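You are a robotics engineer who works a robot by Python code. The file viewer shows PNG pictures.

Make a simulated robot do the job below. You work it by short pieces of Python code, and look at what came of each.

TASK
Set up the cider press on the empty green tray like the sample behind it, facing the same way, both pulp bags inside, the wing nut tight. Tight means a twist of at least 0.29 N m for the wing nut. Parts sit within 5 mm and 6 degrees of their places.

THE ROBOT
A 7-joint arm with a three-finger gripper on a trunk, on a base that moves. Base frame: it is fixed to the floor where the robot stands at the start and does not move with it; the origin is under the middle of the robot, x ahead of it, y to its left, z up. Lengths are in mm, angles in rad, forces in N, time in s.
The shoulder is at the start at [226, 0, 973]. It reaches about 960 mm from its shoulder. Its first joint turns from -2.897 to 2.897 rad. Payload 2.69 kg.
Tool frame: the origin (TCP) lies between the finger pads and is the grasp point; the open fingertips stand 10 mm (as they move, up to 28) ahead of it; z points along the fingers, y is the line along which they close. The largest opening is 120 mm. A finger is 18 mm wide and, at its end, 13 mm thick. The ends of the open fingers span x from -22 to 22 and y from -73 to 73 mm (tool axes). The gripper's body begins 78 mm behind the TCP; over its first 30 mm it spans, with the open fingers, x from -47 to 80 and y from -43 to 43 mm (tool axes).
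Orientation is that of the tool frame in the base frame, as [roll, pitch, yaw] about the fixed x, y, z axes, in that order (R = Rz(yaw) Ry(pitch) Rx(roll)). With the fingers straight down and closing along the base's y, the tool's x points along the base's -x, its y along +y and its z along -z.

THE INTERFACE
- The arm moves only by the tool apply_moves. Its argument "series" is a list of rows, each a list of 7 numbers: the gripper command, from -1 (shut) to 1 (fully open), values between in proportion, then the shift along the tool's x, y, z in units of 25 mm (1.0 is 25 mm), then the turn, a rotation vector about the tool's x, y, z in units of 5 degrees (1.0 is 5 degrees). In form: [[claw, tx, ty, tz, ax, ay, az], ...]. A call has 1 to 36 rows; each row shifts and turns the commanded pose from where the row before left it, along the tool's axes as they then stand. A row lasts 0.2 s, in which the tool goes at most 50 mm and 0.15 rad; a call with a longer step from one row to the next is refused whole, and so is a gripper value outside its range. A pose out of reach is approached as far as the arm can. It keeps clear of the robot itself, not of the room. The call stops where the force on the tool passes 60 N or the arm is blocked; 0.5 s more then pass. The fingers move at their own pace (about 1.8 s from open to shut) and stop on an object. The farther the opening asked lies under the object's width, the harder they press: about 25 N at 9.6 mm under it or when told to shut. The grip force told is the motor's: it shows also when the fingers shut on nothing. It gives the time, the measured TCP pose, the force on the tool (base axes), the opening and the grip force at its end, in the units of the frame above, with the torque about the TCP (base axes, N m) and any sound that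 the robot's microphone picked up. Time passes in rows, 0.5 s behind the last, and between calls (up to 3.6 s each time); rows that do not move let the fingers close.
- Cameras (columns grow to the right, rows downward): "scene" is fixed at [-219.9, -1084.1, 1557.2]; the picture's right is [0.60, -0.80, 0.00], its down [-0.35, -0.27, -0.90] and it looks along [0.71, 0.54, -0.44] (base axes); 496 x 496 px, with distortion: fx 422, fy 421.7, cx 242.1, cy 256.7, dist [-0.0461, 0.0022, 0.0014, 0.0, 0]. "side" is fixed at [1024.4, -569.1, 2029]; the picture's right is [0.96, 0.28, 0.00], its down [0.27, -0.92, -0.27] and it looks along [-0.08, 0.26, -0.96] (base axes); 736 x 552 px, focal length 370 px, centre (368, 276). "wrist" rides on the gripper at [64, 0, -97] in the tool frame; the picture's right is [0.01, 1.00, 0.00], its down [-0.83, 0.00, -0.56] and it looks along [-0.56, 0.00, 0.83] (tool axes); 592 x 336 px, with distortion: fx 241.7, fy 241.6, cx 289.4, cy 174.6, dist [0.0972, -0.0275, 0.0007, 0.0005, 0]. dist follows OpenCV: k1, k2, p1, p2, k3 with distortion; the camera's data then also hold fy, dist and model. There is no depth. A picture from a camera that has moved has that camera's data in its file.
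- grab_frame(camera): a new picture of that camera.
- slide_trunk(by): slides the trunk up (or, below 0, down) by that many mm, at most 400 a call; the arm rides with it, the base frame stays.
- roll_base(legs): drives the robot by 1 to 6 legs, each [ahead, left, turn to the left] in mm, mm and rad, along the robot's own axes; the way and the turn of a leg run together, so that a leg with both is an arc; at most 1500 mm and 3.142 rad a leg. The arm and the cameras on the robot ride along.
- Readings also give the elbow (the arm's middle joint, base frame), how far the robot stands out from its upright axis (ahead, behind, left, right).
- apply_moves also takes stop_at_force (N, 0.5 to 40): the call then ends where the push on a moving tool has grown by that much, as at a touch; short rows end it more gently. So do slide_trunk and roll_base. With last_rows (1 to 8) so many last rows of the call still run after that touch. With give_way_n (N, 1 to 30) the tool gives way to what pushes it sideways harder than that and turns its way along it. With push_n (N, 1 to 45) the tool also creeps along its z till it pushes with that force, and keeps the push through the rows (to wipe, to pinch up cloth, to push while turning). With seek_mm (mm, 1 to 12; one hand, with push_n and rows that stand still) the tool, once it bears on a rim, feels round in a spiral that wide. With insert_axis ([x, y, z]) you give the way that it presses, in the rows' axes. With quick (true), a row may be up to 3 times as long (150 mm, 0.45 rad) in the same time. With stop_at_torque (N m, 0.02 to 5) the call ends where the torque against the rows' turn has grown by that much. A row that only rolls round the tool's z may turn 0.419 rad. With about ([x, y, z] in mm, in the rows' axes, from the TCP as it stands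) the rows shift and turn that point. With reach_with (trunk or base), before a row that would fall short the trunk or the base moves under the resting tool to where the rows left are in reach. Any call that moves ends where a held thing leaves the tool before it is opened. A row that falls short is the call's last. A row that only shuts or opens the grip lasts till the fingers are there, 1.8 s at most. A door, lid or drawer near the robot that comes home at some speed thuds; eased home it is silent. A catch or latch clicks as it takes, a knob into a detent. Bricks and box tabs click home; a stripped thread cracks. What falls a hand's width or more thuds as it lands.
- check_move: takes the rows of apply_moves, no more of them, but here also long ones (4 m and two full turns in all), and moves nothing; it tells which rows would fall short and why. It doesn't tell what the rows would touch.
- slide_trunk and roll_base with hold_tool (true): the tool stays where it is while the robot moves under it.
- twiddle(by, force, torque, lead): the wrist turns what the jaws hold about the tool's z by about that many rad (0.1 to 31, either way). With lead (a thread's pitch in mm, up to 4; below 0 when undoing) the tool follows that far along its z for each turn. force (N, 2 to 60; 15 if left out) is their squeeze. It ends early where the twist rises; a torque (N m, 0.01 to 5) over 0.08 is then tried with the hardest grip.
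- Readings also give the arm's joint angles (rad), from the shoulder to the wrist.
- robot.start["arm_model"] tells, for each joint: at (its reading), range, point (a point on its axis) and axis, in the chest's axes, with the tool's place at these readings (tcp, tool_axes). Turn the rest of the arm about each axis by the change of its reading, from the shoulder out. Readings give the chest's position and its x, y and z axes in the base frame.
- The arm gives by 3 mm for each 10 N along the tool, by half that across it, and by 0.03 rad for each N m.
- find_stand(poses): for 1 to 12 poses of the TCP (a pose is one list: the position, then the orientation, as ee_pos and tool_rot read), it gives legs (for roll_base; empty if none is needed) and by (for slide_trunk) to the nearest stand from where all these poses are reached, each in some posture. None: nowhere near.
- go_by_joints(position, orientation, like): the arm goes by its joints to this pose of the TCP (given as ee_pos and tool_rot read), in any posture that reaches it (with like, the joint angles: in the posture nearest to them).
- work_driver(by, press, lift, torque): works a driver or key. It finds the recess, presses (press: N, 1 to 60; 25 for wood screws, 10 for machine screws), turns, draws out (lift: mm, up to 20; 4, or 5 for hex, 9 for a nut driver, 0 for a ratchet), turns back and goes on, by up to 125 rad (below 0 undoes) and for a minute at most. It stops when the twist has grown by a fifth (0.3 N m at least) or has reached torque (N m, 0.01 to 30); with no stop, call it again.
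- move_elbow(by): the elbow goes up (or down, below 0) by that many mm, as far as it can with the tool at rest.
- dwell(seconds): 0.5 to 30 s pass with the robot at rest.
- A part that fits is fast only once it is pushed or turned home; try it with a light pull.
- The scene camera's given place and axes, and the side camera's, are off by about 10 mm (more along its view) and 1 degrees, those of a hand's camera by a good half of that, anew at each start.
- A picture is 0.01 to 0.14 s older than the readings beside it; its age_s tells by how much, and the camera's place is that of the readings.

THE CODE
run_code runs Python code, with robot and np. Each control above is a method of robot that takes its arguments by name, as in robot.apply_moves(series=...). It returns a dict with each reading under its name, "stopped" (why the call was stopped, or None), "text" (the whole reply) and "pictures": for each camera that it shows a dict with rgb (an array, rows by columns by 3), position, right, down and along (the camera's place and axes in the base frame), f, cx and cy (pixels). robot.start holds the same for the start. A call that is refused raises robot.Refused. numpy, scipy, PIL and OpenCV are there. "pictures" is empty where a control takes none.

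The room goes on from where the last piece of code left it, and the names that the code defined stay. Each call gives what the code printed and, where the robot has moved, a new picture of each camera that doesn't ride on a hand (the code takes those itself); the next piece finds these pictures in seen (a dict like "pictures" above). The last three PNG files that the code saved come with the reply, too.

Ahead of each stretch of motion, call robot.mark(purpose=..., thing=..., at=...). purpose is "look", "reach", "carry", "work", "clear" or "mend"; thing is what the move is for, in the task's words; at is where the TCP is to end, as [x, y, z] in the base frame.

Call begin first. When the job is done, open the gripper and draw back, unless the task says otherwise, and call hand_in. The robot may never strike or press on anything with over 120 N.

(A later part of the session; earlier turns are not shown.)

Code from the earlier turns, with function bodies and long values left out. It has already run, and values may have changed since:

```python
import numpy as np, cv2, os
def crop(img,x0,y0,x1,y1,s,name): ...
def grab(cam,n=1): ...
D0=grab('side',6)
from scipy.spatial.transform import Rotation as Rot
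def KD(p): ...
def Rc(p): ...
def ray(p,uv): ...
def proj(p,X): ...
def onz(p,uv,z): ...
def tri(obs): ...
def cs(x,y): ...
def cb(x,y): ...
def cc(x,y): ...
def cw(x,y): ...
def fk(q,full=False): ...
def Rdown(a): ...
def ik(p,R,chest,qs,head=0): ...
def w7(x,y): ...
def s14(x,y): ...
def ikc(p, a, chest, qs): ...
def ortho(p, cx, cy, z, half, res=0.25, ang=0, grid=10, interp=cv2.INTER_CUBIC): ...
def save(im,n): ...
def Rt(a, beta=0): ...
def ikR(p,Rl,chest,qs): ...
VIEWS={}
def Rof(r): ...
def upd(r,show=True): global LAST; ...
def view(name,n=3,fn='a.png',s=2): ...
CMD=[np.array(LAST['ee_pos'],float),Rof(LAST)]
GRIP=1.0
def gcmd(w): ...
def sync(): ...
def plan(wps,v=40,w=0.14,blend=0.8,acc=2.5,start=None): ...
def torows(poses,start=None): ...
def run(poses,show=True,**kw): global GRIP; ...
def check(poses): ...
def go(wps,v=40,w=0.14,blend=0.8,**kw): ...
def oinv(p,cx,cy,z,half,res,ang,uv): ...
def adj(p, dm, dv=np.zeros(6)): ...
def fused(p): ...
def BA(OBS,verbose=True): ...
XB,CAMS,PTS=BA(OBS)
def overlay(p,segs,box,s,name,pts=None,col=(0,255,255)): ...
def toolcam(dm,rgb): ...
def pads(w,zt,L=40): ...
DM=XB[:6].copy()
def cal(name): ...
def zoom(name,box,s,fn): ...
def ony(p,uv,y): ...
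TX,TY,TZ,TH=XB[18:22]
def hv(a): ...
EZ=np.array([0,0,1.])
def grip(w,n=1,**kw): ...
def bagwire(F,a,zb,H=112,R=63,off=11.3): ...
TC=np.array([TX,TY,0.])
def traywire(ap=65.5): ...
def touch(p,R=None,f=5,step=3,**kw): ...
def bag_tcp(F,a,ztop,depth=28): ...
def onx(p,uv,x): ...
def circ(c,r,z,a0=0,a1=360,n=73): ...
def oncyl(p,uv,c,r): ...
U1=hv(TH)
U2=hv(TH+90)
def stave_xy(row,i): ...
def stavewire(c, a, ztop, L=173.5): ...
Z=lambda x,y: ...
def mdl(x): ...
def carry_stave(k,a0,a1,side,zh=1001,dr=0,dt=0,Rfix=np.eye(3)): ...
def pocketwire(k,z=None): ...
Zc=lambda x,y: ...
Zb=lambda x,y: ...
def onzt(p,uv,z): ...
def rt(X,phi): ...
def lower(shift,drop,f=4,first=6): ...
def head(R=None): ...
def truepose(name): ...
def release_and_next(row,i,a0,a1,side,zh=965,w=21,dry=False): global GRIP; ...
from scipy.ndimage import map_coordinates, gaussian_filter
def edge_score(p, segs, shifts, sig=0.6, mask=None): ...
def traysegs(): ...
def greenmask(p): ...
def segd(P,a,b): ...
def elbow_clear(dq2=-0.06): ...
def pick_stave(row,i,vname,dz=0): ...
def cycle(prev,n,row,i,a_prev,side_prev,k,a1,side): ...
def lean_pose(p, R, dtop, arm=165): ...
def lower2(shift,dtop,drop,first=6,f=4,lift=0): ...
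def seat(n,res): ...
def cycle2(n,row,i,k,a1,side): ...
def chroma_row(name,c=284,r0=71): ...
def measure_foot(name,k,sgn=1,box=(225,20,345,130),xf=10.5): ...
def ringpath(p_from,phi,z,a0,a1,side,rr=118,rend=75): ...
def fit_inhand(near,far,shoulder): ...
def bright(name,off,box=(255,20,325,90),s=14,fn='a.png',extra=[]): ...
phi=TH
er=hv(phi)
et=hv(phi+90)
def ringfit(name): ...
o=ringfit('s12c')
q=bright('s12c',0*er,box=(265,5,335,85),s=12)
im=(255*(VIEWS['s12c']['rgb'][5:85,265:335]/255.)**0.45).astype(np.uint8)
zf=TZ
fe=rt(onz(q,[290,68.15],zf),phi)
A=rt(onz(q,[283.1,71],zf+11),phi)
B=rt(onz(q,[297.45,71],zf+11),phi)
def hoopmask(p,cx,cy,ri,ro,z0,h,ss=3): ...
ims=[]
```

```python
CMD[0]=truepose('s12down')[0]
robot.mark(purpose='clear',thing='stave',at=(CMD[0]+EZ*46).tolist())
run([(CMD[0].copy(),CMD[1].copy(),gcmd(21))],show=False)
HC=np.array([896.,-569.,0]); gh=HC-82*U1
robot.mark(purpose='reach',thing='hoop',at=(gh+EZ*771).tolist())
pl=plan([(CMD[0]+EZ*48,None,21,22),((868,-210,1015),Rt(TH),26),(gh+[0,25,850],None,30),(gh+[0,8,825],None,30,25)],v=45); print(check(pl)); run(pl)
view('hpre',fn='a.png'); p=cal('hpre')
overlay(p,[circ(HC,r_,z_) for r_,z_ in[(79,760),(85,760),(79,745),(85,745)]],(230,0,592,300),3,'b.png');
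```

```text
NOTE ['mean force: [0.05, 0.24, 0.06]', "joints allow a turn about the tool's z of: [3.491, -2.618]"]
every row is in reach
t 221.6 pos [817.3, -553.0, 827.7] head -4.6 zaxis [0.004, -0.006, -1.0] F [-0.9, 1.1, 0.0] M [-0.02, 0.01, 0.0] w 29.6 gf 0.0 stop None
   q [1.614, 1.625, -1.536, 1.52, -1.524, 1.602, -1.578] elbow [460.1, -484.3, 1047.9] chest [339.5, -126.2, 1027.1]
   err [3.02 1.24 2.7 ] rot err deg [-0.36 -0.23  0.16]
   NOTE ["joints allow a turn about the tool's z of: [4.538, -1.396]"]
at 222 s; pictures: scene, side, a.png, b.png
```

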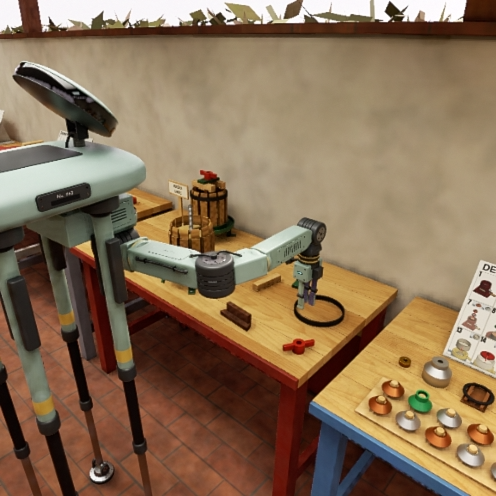

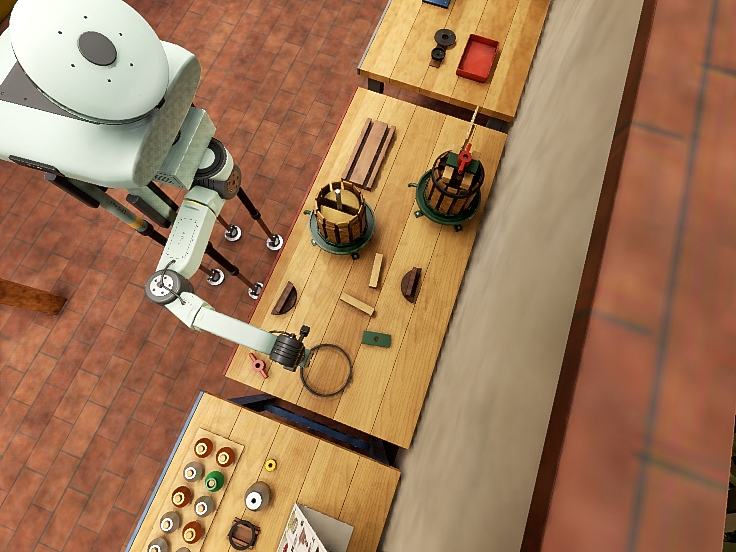

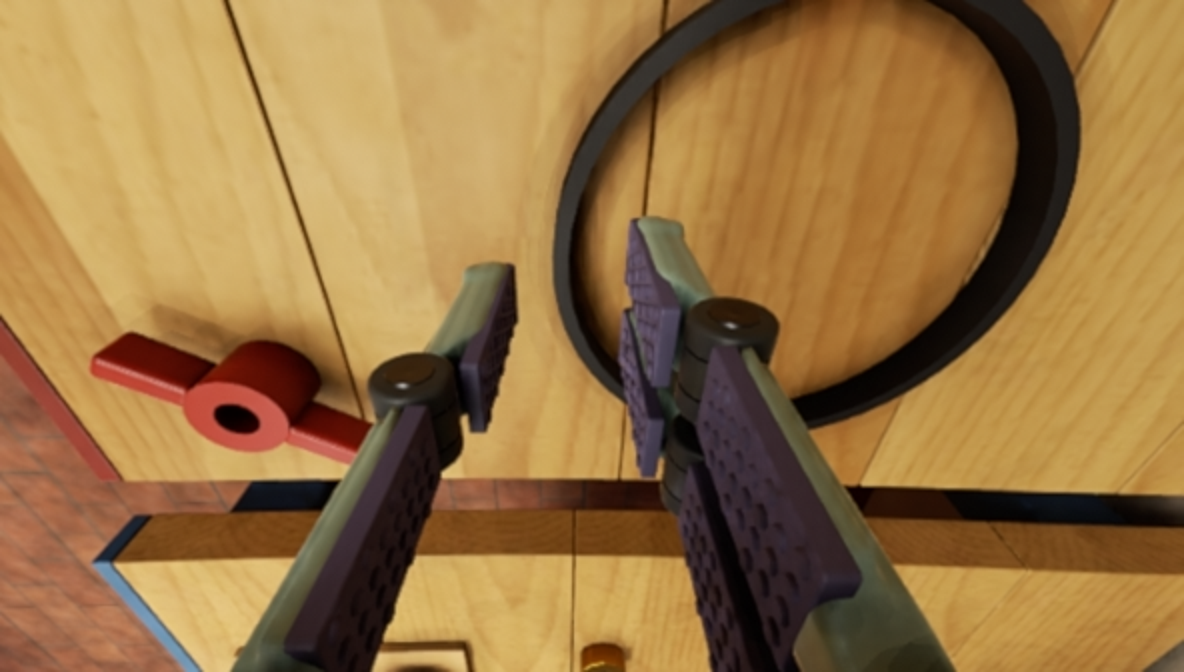

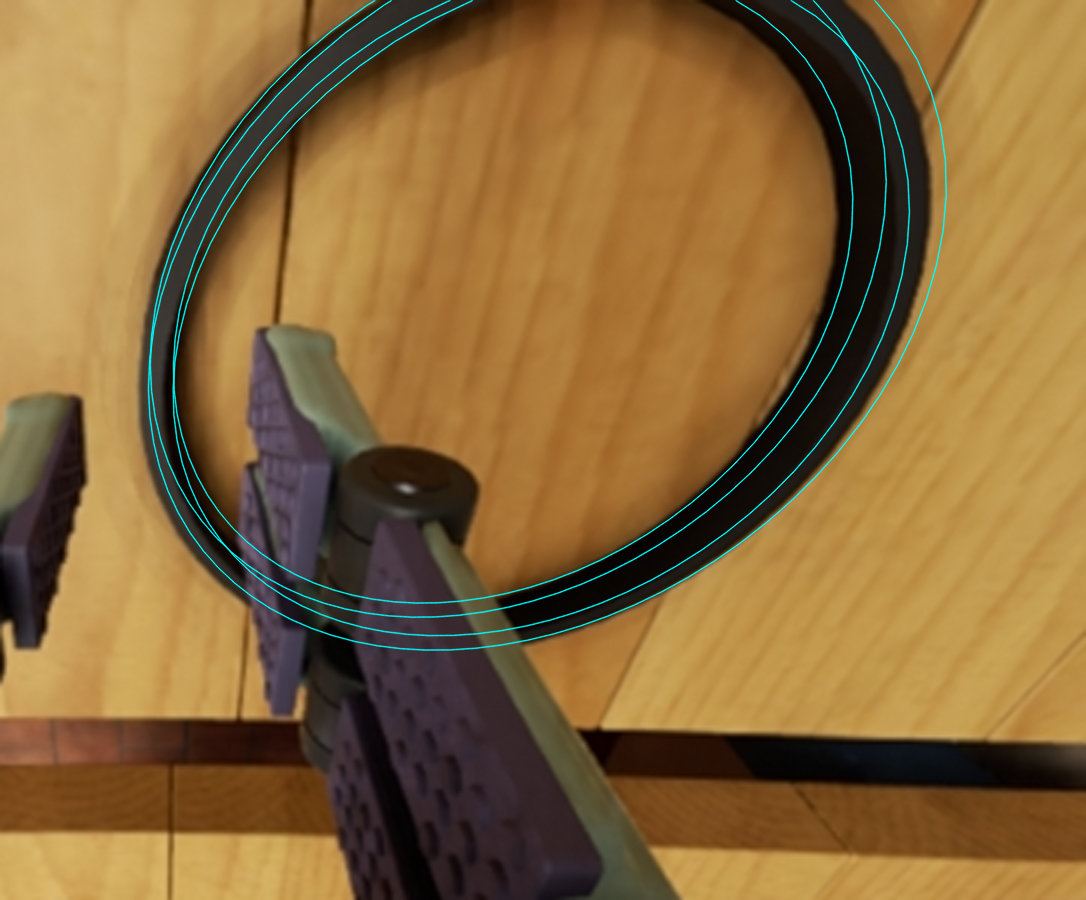

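```python
from scipy.optimize import minimize
def fingermask(w):
    m=np.zeros((336,592),np.uint8)
    h=w/2*1.9
    cv2.fillPoly(m,[np.array([(296+h-22,104),(296+h+25,104),(296+h+70,150),(296+h+160,336),(296+h-22,336)],np.int32)],1)
    cv2.fillPoly(m,[np.array([(285-h+10,126),(285-h-30,126),(285-h-80,185),(285-h-150,336),(285-h+10,336)],np.int32)],1)
    return m==0
p=cal('hpre'); g=p['rgb'].astype(np.float32)
dark=np.clip((95-(g[...,0]-g[...,2]*0.8))/60,0,1); dark=np.clip((60-(g[...,0]-g[...,2]))/45,0,1)
roi=fingermask(30); roi[235:]=False; roi[:,:262]=False
def cost(x): return np.sum(((hoopmask(p,x[0],x[1],x[2],x[3],745,x[4])-dark)**2)[roi])
x0=np.array([894,-569.5,79,85,15.])
s=minimize(cost,x0,method='Nelder-Mead',options=dict(initial_simplex=np.vstack([x0,x0+np.eye(5)*1.5]),xatol=.05,fatol=.5)); print(s.x,s.fun)
HX=s.x; HC=np.array([HX[0],HX[1],0])
overlay(p,[circ(HC,r_,z_) for r_,z_ in[(HX[2],745+HX[4]),(HX[3],745+HX[4]),(HX[2],745)]],(230,0,592,300),3,'b.png');
print(truepose('hpre')[0])
```

```text
[ 894.27 -570.59   78.63   84.94   14.24] 268.70776992918906
[ 816.7  -552.94  827.01]
at 222 s; pictures: b.png
```

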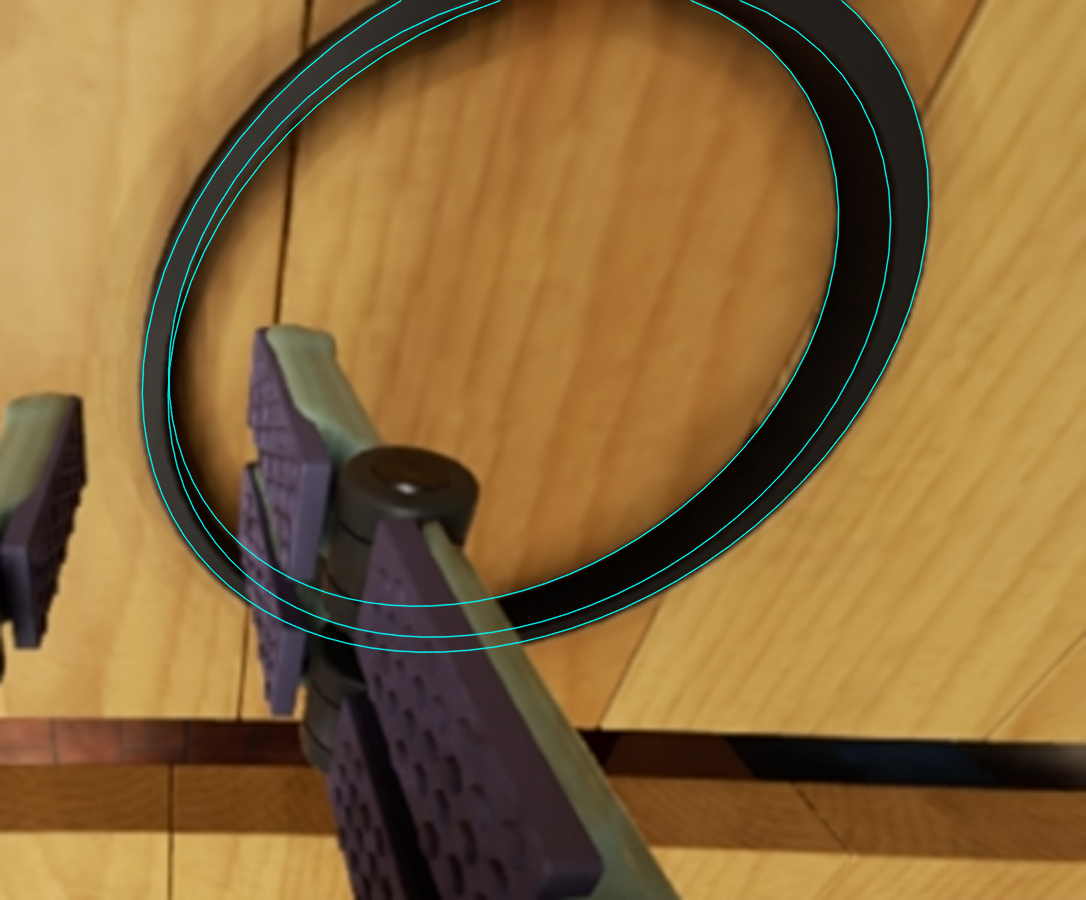

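```python
tp,tR=truepose('hpre'); CMD[0]=CMD[0]+(tp-CMD[0])*[0.8,0.8,1.0]; CMD[1]=tR
gh=HC-80.3*U1+EZ*770.3
pl=plan([(gh+EZ*25,Rt(TH),26,20),(gh,None,22,16)],blend=0.6)
run(pl+[(gh,Rt(TH),-1)]); view('hgrip',fn='a.png'); print(truepose('hgrip')[0])
robot.mark(purpose='carry',thing='hoop',at=(TC-80.3*U1+EZ*999).tolist())
go([(CMD[0]+EZ*40,None,None,20),(CMD[0]+[-12,45,110],None)],v=35)
view('hlift',fn='b.png')
```

```text
t 224.0 pos [814.2, -565.1, 769.6] head -4.5 zaxis [0.003, -0.001, -1.0] F [0.2, 0.4, -0.3] M [0.0, 0.02, 0.06] w 8.3 gf 25.2 stop None
   q [1.614, 1.555, -1.607, 1.484, -1.585, 1.532, -1.618] elbow [462.6, -485.0, 1019.2] chest [339.5, -126.2, 1027.1]
   err [-0.05 -1.12 -0.7 ] rot err deg [-0.07 -0.14  0.21]
   NOTE ["joints allow a turn about the tool's z of: [4.538, -1.396]"]
[ 813.45 -565.81  769.87]
t 225.9 pos [803.0, -517.4, 880.8] head -4.6 zaxis [-0.008, -0.0, -1.0] F [-0.6, 0.1, -2.8] M [-0.03, 0.28, 0.01] w 8.3 gf 24.8 stop None
   q [1.655, 1.703, -1.468, 1.639, -1.431, 1.669, -1.487] elbow [448.3, -482.1, 1079.2] chest [339.7, -126.3, 1027.1]
   err [0.75 1.58 0.5 ] rot err deg [-0.02  0.44  0.16]
   NOTE ["joints allow a turn about the tool's z of: [4.538, -1.396]"]
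at 226 s; pictures: scene, side, a.png, b.png
```

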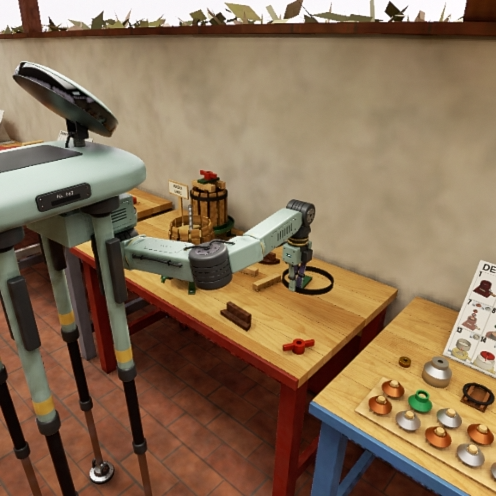

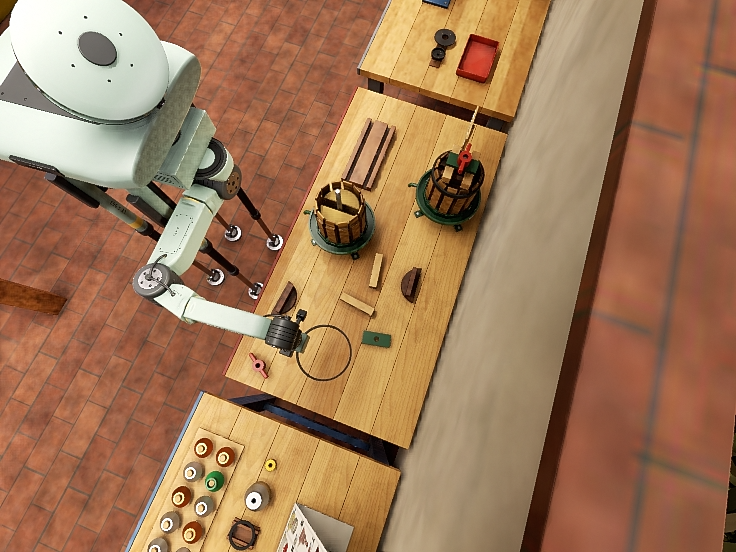

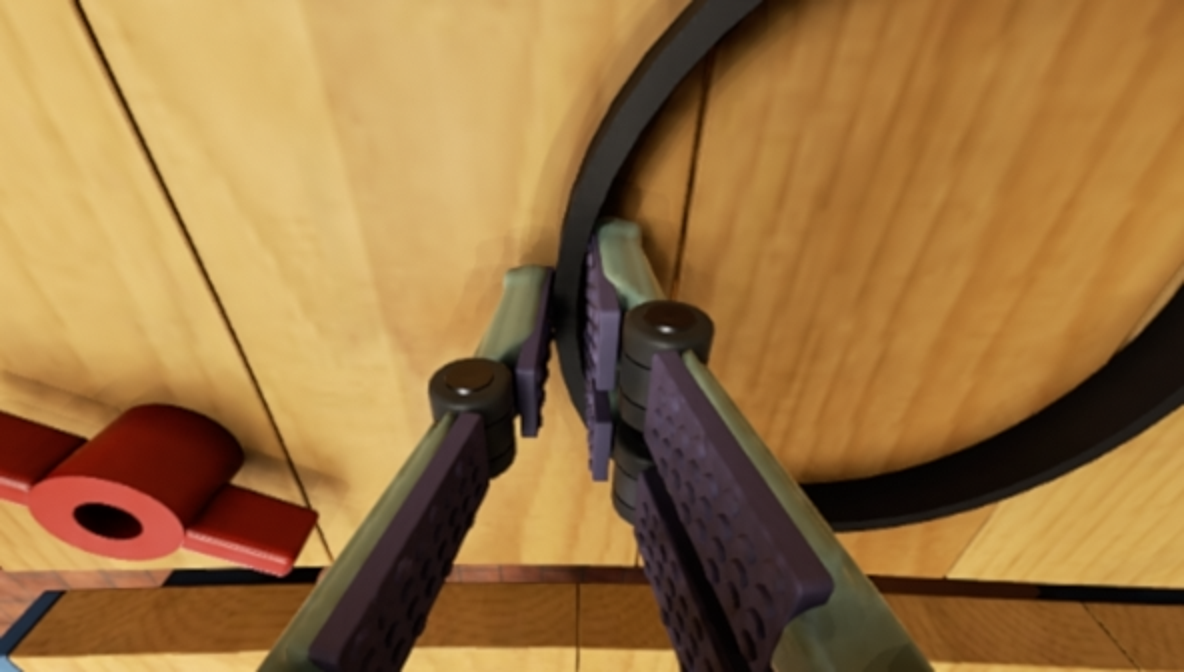

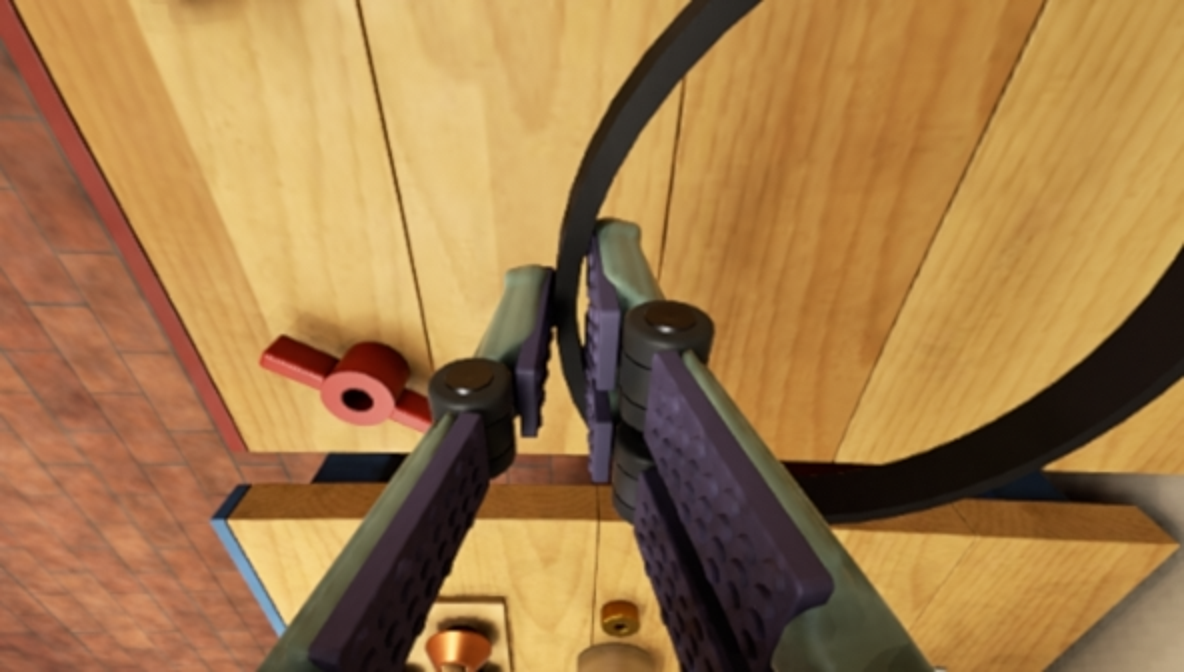

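```python
def hoop_in_hand(name,x0=(0,80.3,10.8,0,0),fn='b.png',roi_extra=None):
    tc=toolcam(DM,VIEWS[name]['rgb']); g=tc['rgb'].astype(np.float32)
    dark=np.clip((45-(g[...,0]-g[...,2]))/30,0,1)*np.clip((110-g[...,1])/30,0,1)
    roi=fingermask(8.3); roi[:,:270]=False; roi[:125,270:296]=True; roi[275:]=False
    if roi_extra is not None: roi&=roi_extra
    def cam(x):
        # hoop frame: z up, top at z=14.2; pivot at the grip
        Rm=Rot.from_euler('xy',[x[3],x[4]],degrees=True).as_matrix()
        c=np.array([x[0],0,x[2]])+Rm@np.array([0,x[1],14.2]); A=Rm@np.diag([-1,1,-1.])
        q=dict(tc); q['position']=A.T@(tc['position']-c); M=Rc(tc)@A; q['right'],q['down'],q['along']=M; return q,c,A
    cost=lambda x:np.sum(((hoopmask(cam(x)[0],0,0,78.7,84.8,0,14.2)-dark)**2)[roi])+30*((x[2]-x0[2])**2)*0.3+30*x[4]**2
    x0=np.array(x0,float); s=minimize(cost,x0,method='Nelder-Mead',options=dict(initial_simplex=np.vstack([x0,x0+np.eye(5)*1.5]),xatol=.05,fatol=.5))
    q,c,A=cam(s.x); overlay(q,[circ((0,0),r_,z_) for r_,z_ in[(78.7,14.2),(84.8,14.2),(78.7,0)]],(230,0,592,300),3,fn)
    return s.x,s.fun,c,A
print(hoop_in_hand('hgrip',fn='a.png')[:3]); HH=hoop_in_hand('hlift'); print(HH[:3])
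```

```text
(array([ 0.03, 81.51, 11.09, -0.03, -0.02]), np.float64(393.19062994505833), array([ 0.02, 81.52, 25.24]))
(array([ 0.57, 80.49, 10.81,  1.42,  0.11]), np.float64(1354.2320217408248), array([ 0.6 , 80.12, 27.01]))
at 226 s; pictures: a.png, b.png
```

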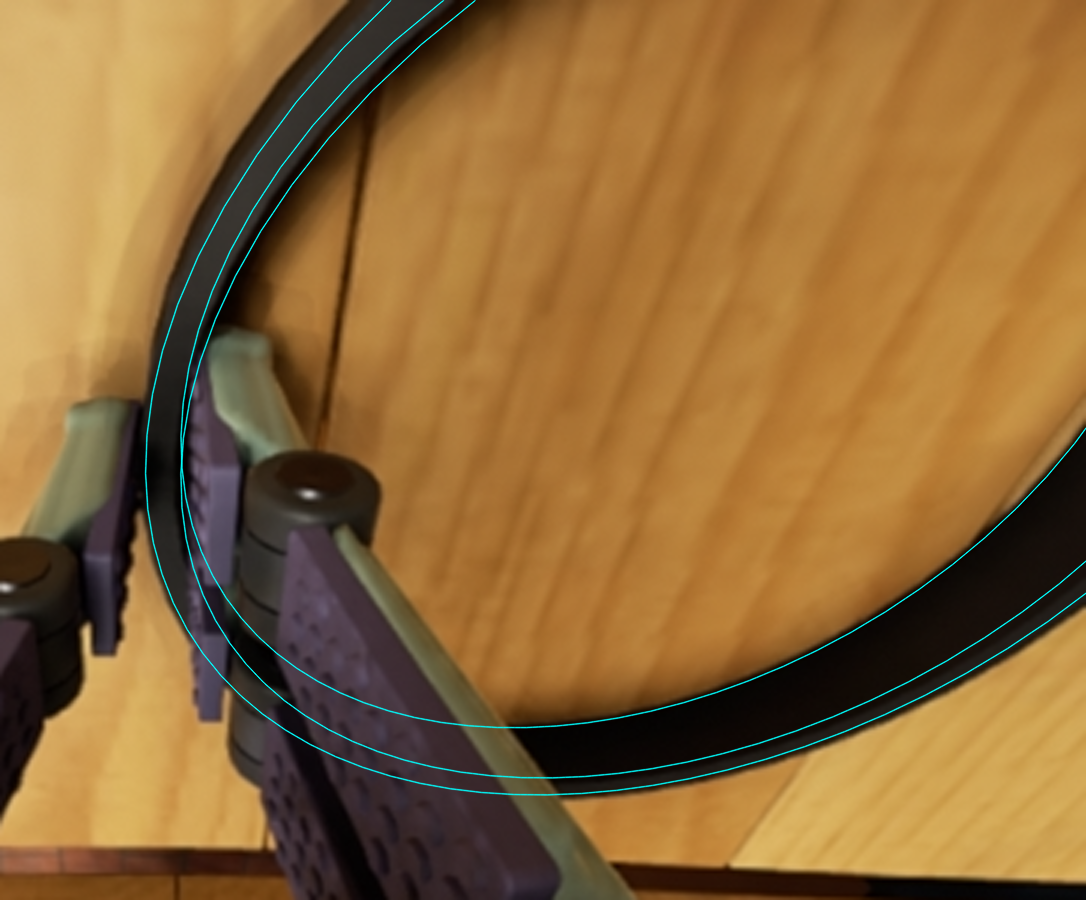

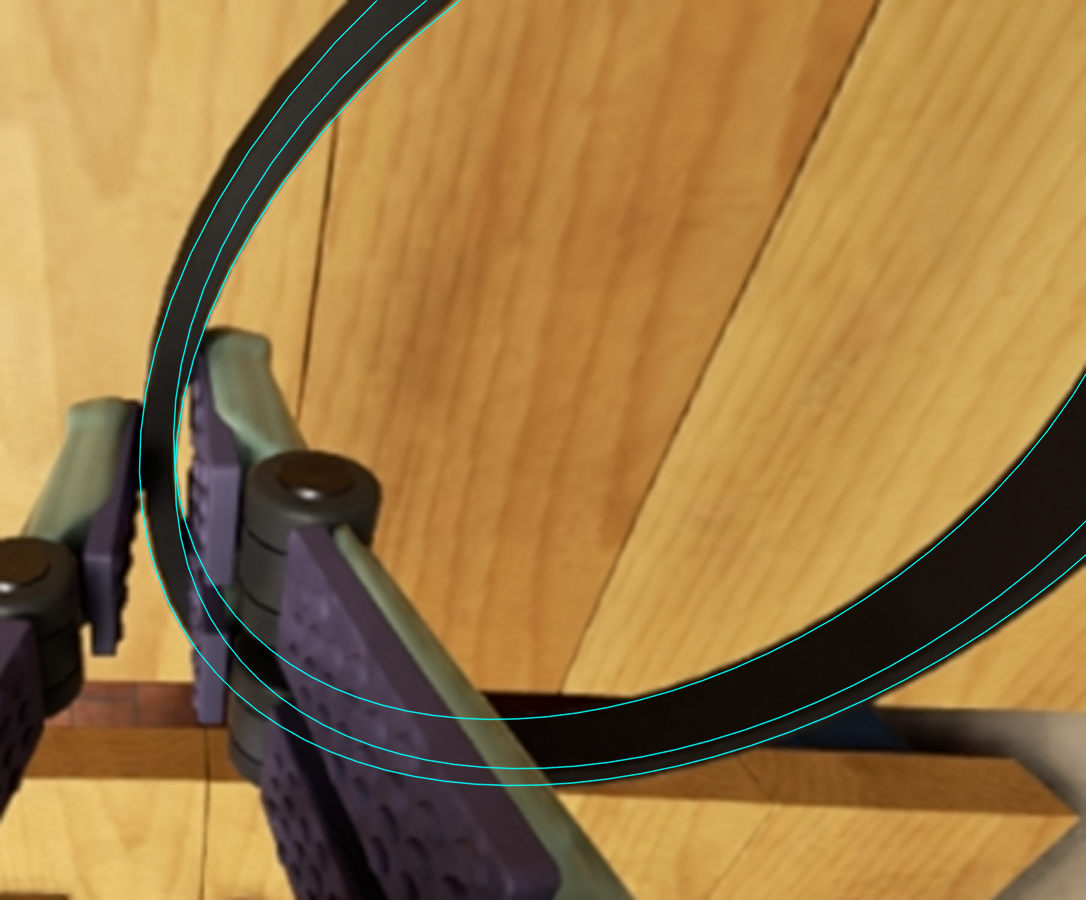

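```python
Rh=Rt(TH)@Rot.from_euler('x',7.2,degrees=True).as_matrix()
Rh_true=Rt(TH)@Rot.from_euler('x',7.6,degrees=True).as_matrix()
c_t=np.array([0.4,80.5,27.0]); off=Rh_true@c_t
hp=TC+0.7*U1-np.r_[off[:2],0]; print(hp,off)
CMD[0]=CMD[0]+0.7*(truepose('hlift')[0]-CMD[0])
pl=plan([((745,-330,1055),Rt(TH)),(hp+[0,-130,1094],None),(hp+EZ*1094,None,None,30),(hp+EZ*1034,Rh,None,20)],v=38)
print(check(pl)); print([(int(p_[0]),int(p_[1]),int(p_[2])) for p_,R_,g_ in pl])
```

```text
[726.65 -67.78   0.  ] [ 76.    -5.88 -37.41]
every row is in reach
[(800, -512, 885), (795, -497, 899), (788, -472, 922), (780, -446, 947), (772, -419, 971), (764, -393, 996), (756, -366, 1020), (748, -339, 1044), (742, -308, 1060), (737, -273, 1071), (732, -238, 1081), (728, -204, 1090), (726, -173, 1094), (726, -144, 1094), (726, -115, 1094), (726, -86, 1093), (726, -70, 1085), (726, -67, 1067), (726, -67, 1049), (726, -67, 1037), (726, -67, 1034)]
at 226 s; pictures: scene, side
```

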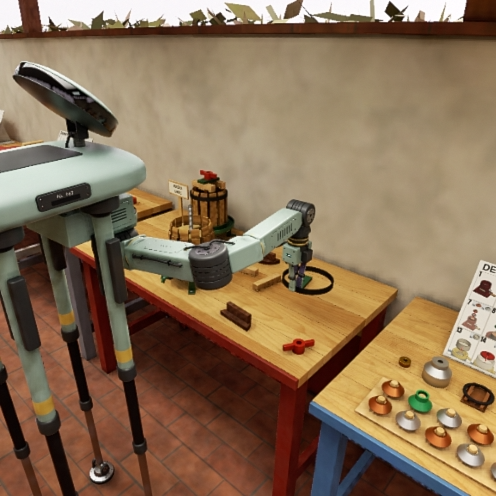

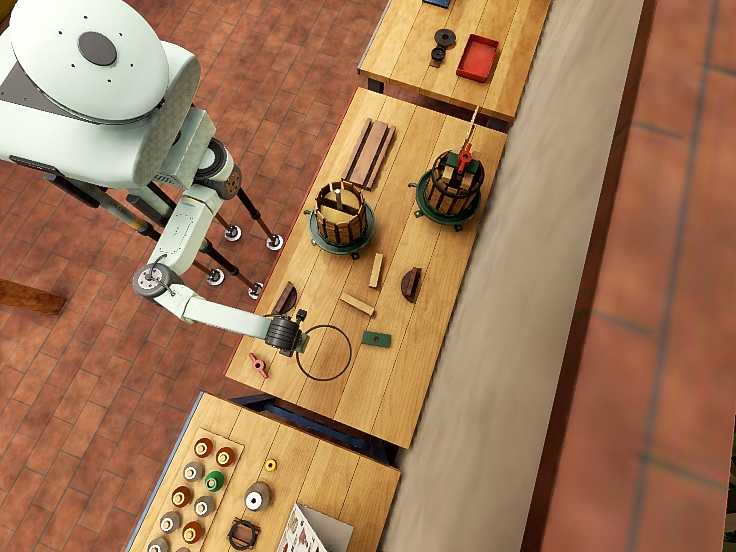

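```python
ok=all(not(np.linalg.norm((p_-hp)[:2])>40 and np.linalg.norm((p_-hp)[:2])<105 and p_[2]<1080) for p_,R_,g_ in pl) and 'every' in check(pl)
print(ok)
if ok:
    run(pl); view('hhov',fn='a.png'); p=cal('hhov')
    W=[]
    for k in range(12): W+=stavewire(TC+68.6*hv(TH+30*k),TH+30*k+180,976)[2:4]
    overlay(p,W+[[TC+EZ*940,TC+EZ*1040.6]],(230,0,592,300),3,'b.png')
    tp,tR=truepose('hhov'); print(tp,rt(tp+tR@c_t,TH))
```

```text
True
t 230.6 pos [728.6, -67.3, 1034.7] head -4.9 zaxis [-0.131, 0.011, -0.991] F [-0.2, 0.1, -2.5] M [0.0, 0.23, 0.01] w 8.8 gf 25.6 stop None
   q [1.07, 1.963, -1.037, 2.152, -0.813, 1.784, -0.202] elbow [625.3, -395.9, 1183.5] chest [339.7, -126.1, 1027.7]
   err [1.95 0.48 0.7 ] rot err deg [ 0.03  0.34 -0.19]
   NOTE ["joints allow a turn about the tool's z of: [0.698, -2.967]"]
[ 728.41  -67.49 1035.16] [  2.45   0.23 997.8 ]
at 231 s; pictures: scene, side, a.png, b.png
```

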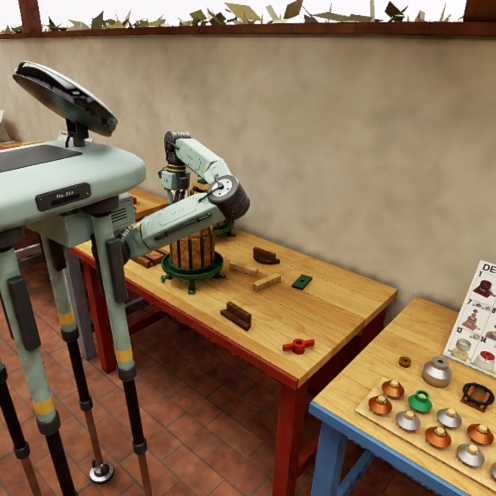

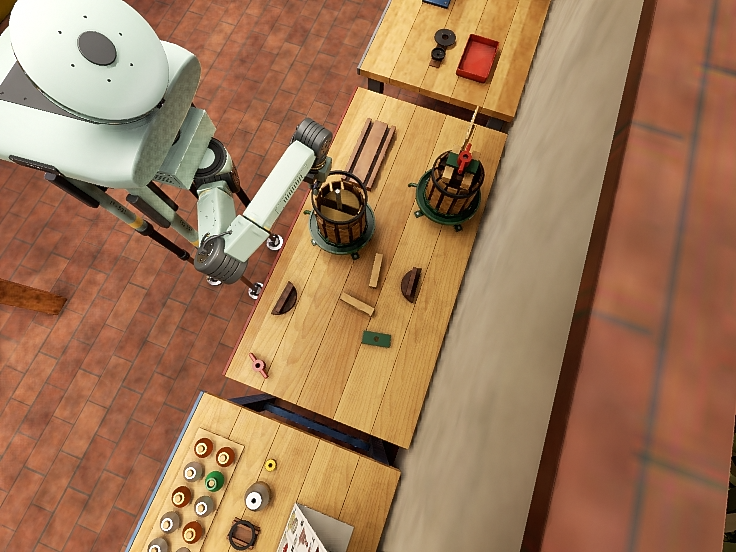

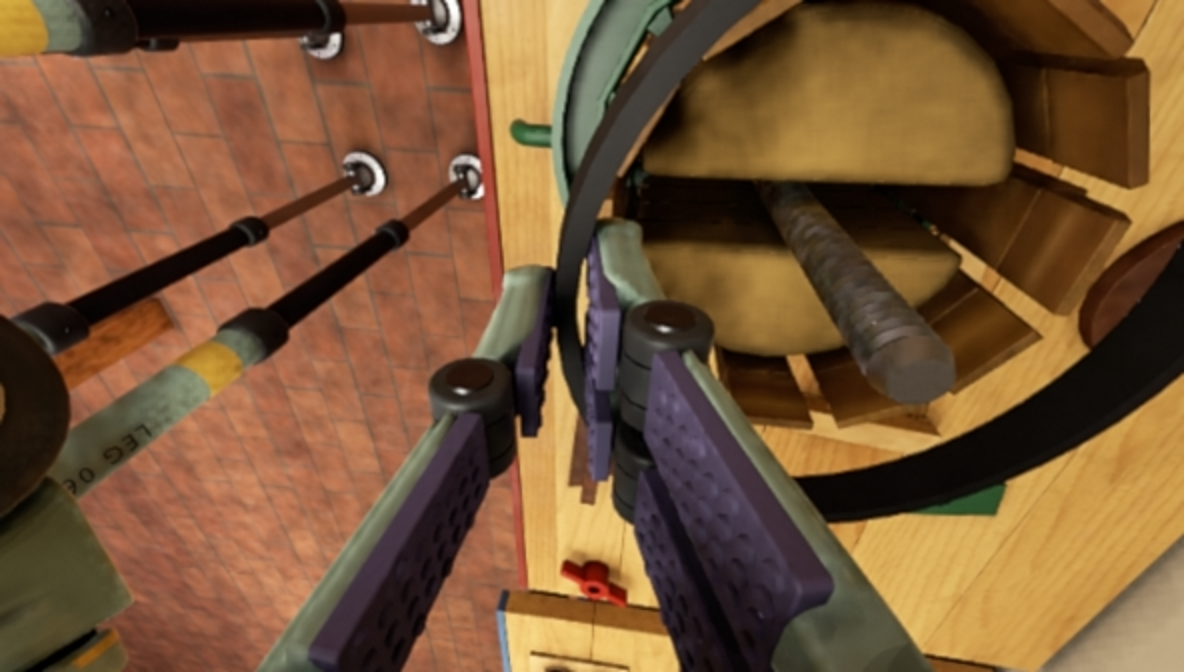

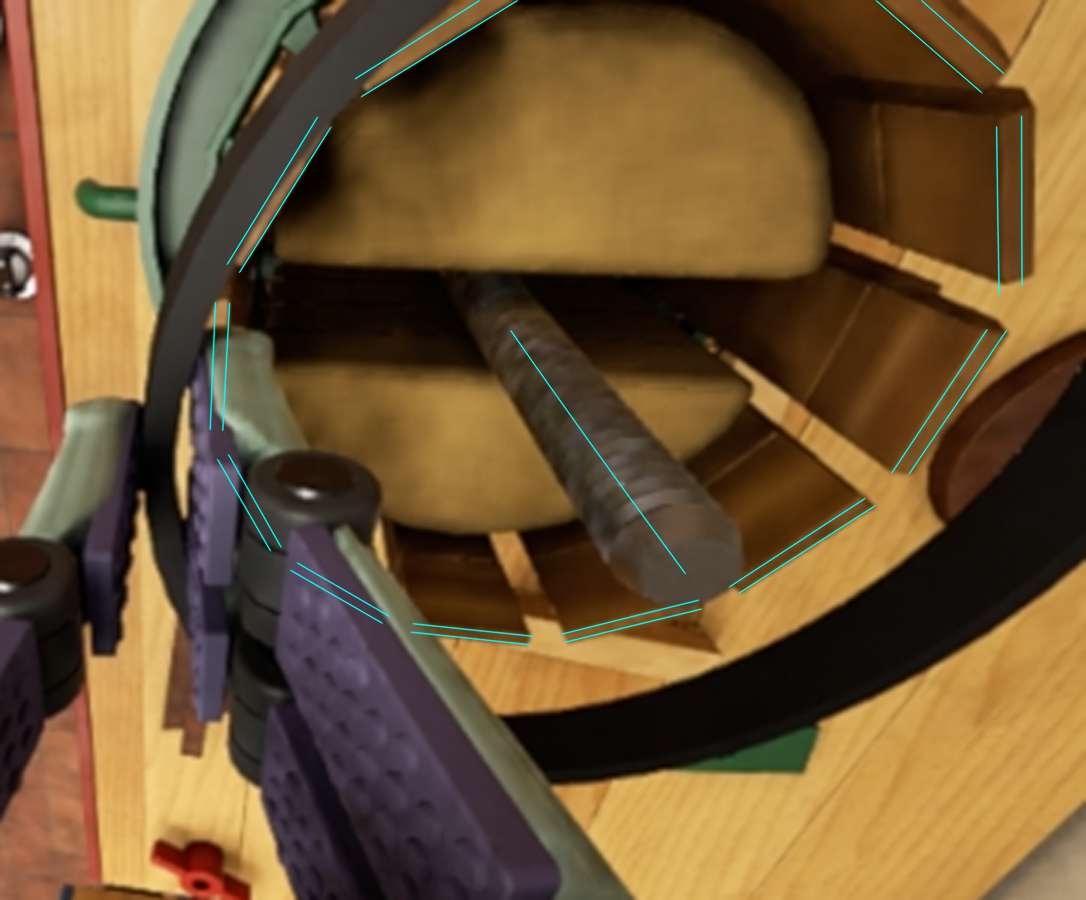

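```python
r=lower2(-1.2*U1,np.zeros(3),1035.0-1001.8,first=6,f=6)
view('hdown',fn='a.png'); tp,tR=truepose('hdown'); print(tp,rt(tp+tR@c_t,TH))
```

```text
t 232.8 pos [725.9, -69.8, 1001.0] head -4.9 zaxis [-0.129, 0.011, -0.992] F [1.6, -0.5, -3.2] M [0.01, 0.2, -0.02] w 8.8 gf 24.6 stop None
   q [1.08, 1.922, -1.093, 2.224, -0.871, 1.731, -0.192] elbow [624.3, -404.1, 1166.7] chest [339.6, -126.2, 1027.7]
   err [ 0.44 -2.11  0.2 ] rot err deg [ 0.02  0.22 -0.19]
   NOTE ["joints allow a turn about the tool's z of: [0.698, -2.967]"]
[ 725.79  -69.72 1001.18] [  0.09  -2.2  963.97]
at 233 s; pictures: scene, side, a.png
```

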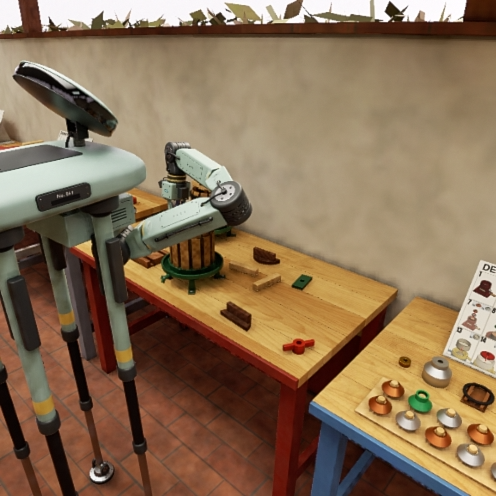

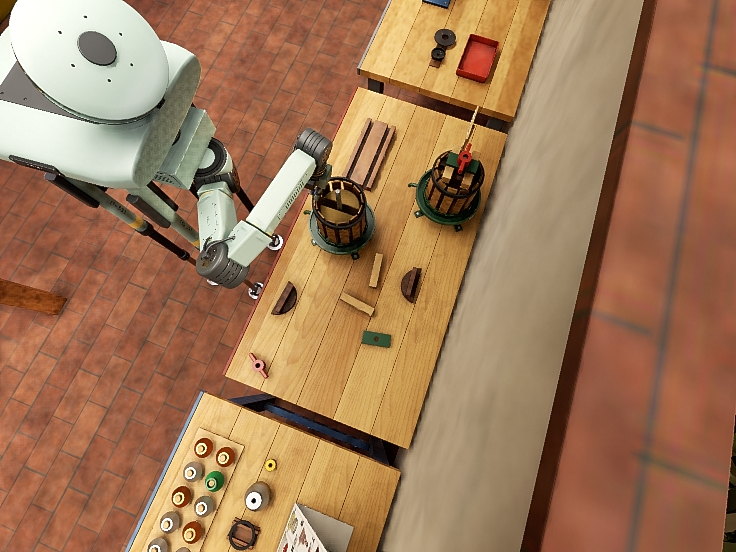

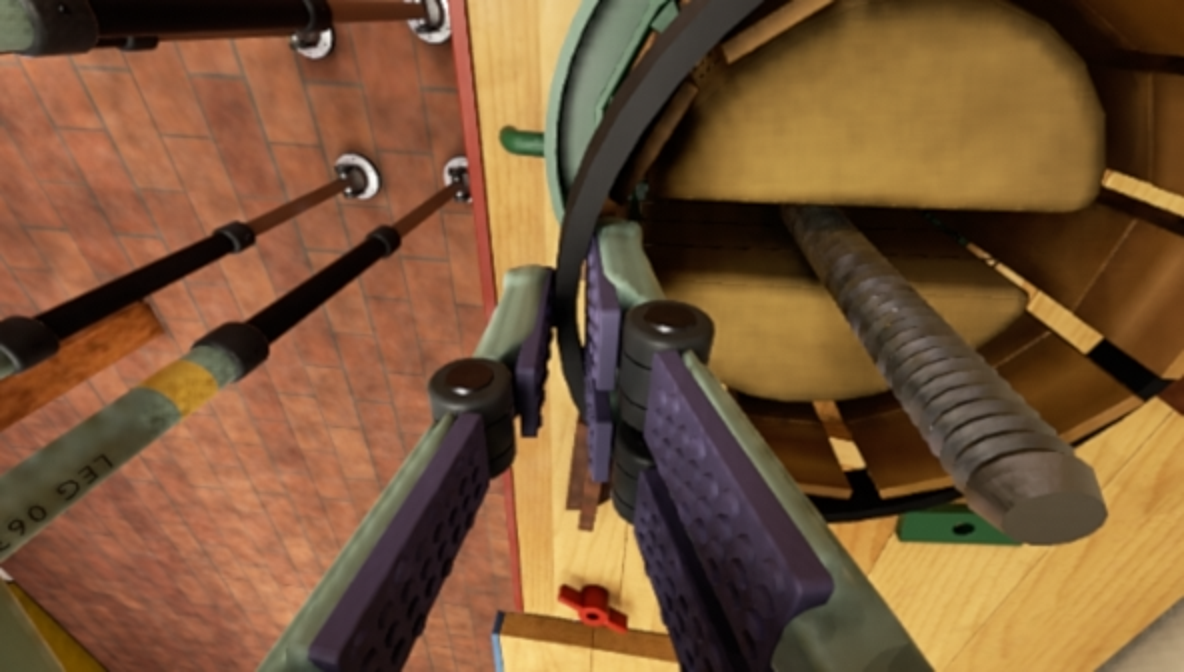

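```python
p0=CMD[0]+1.3*U2+0.3*U1; R0=CMD[1].copy()
run([(p0,R0,GRIP),(p0,R0,GRIP)],show=False)
robot.mark(purpose='clear',thing='hoop',at=(p0+[-5,0,25]).tolist())
run([(p0,R0,gcmd(26)),(p0,R0,gcmd(26))])
view('hrel',fn='a.png'); p=cal('hrel')
overlay(p,[circ(TC,r_,z_) for r_,z_ in[(78.7,958.5),(84.8,958.5)]],(230,0,592,300),3,'b.png')
Sx=grab('scene',3); overlay(adj(Sx,XB[12:18]),[circ(TC,84.8,z_,120,330) for z_ in(944.5,958.7)],(150,195,235,300),10,'c.png');
```

```text
NOTE ["joints allow a turn about the tool's z of: [0.698, -2.967]"]
t 234.3 pos [726.5, -67.4, 1000.9] head -4.9 zaxis [-0.129, 0.011, -0.992] F [-0.9, -0.2, 0.3] M [0.01, 0.0, -0.01] w 25.9 gf 0.0 stop None
   q [1.072, 1.925, -1.094, 2.218, -0.871, 1.731, -0.188] elbow [626.7, -400.8, 1168.4] chest [339.5, -126.2, 1027.8]
   err [ 0.64 -0.98  0.1 ] rot err deg [ 0.02  0.22 -0.19]
   NOTE ['mean force: [0.24, -0.04, -0.84]', "joints allow a turn about the tool's z of: [0.698, -2.967]"]
at 234 s; pictures: scene, side, a.png, b.png, c.png
```

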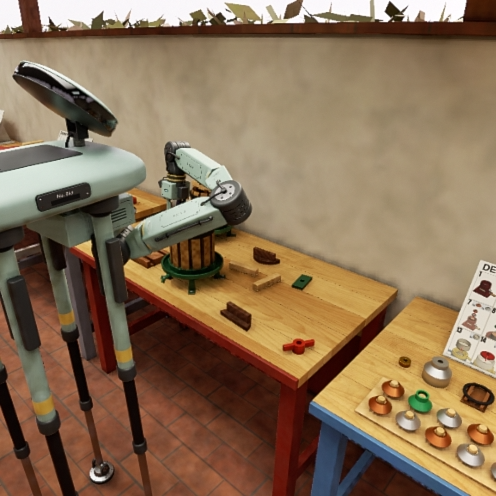

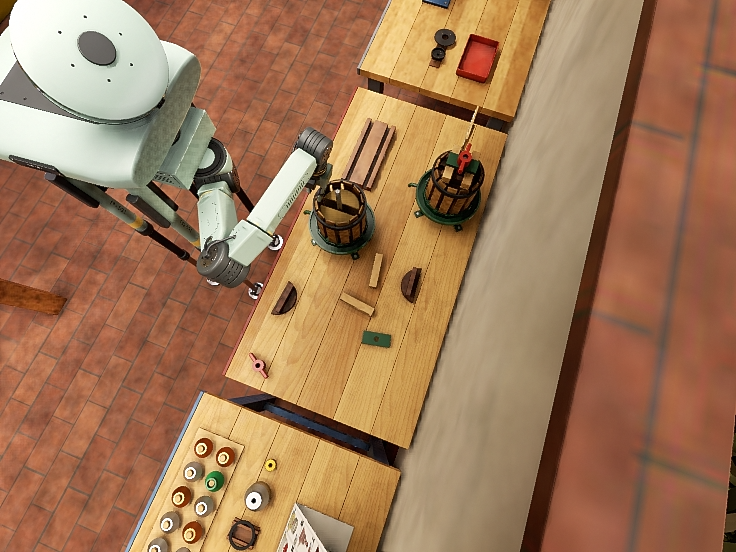

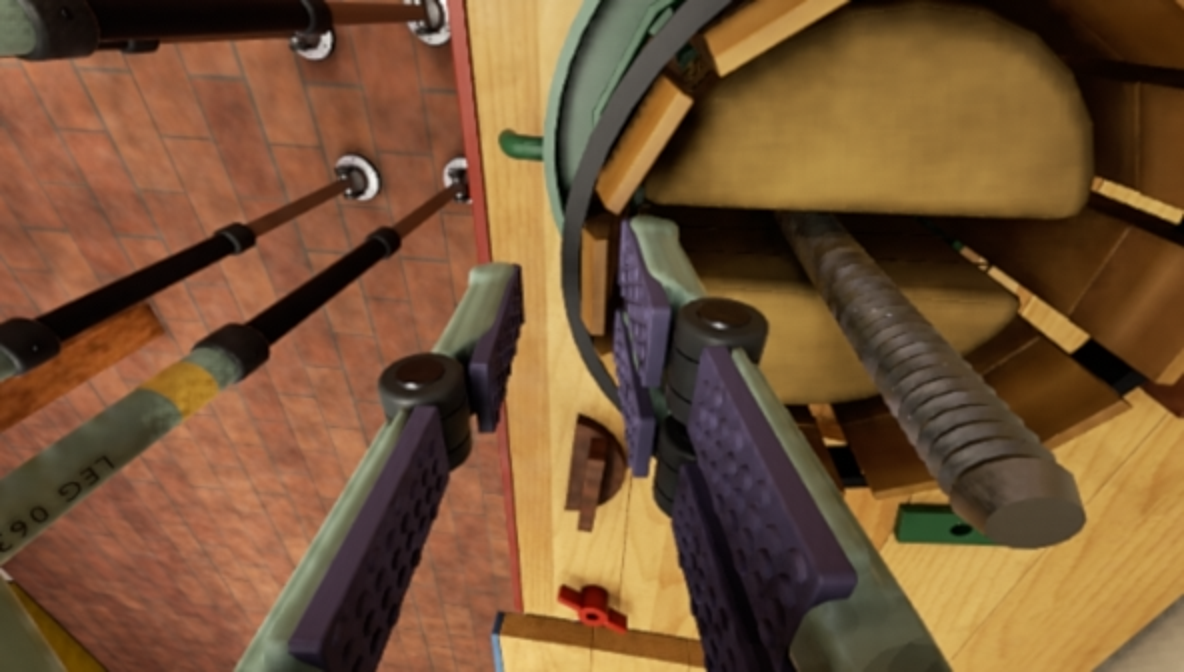

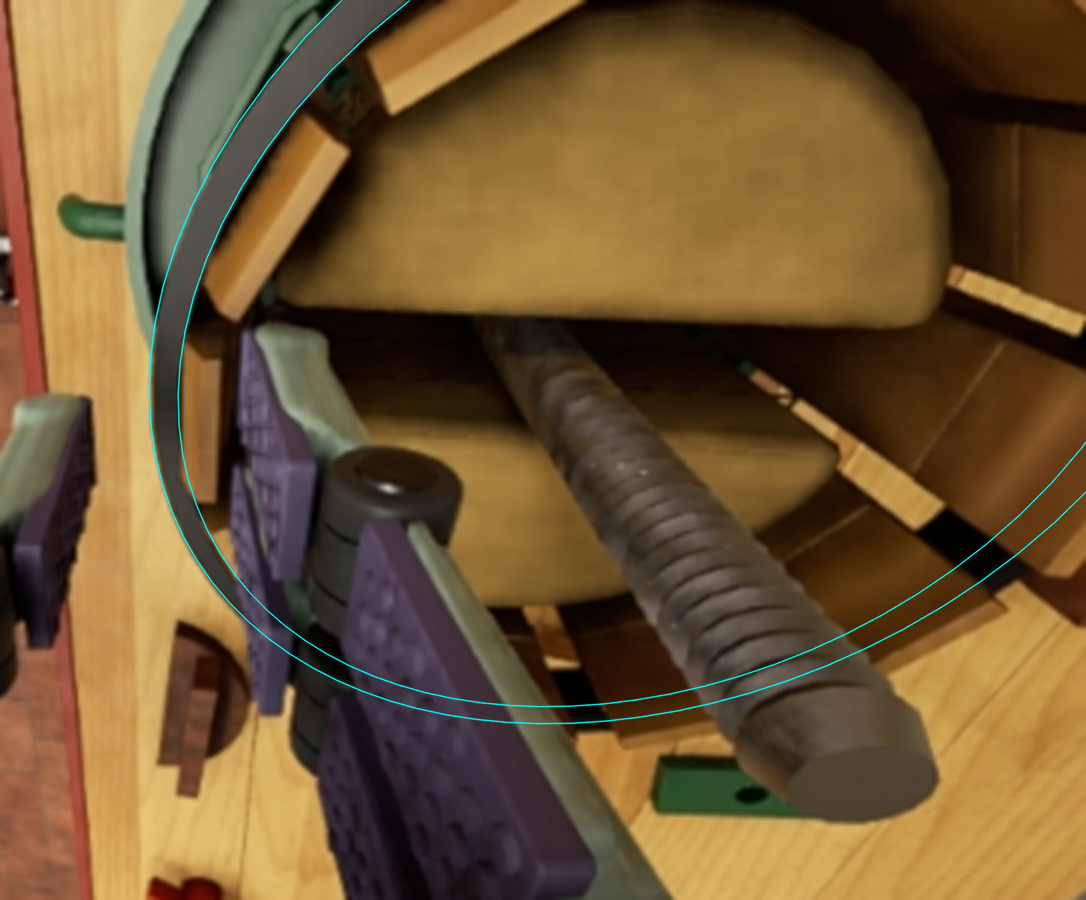

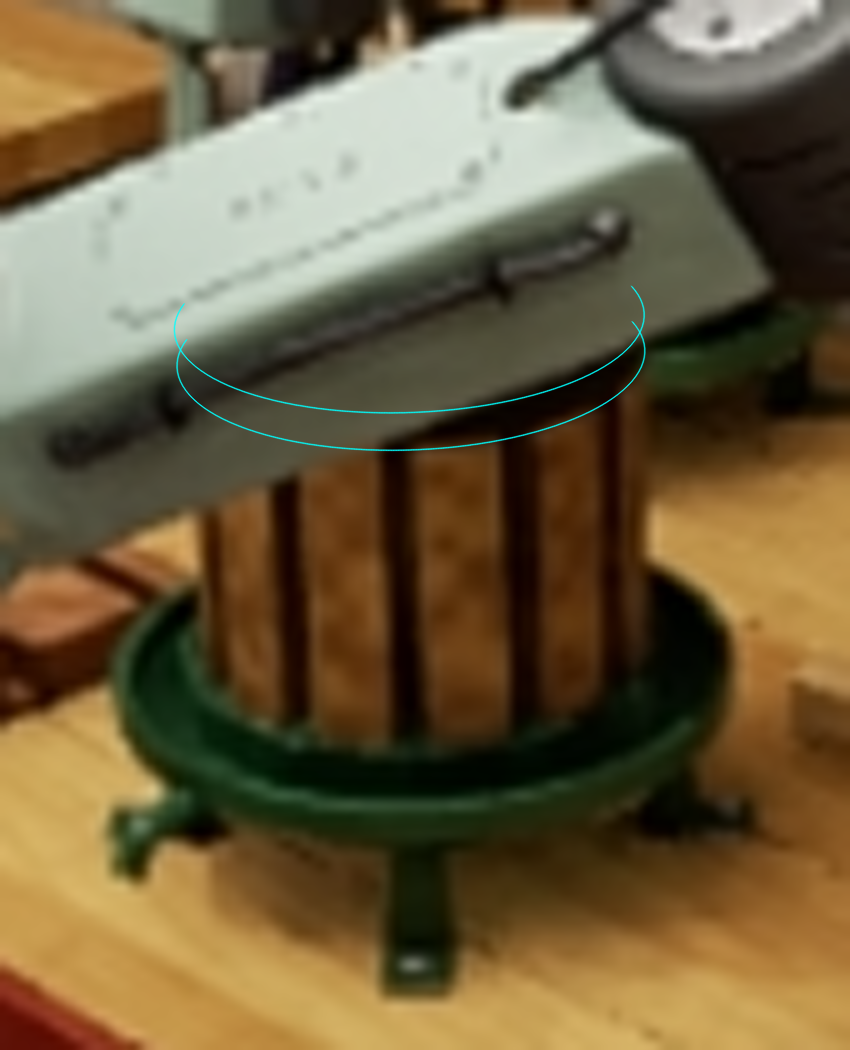

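```python
za=zoom('s12hov',(395,85,475,195),9,'a.png'); zb=zoom('s6hov',(495,90,592,200),9,'b.png'); zc=zoom('b2after',(20,35,140,105),9,'c.png')
```

```text
at 234 s; pictures: a.png, b.png, c.png
```

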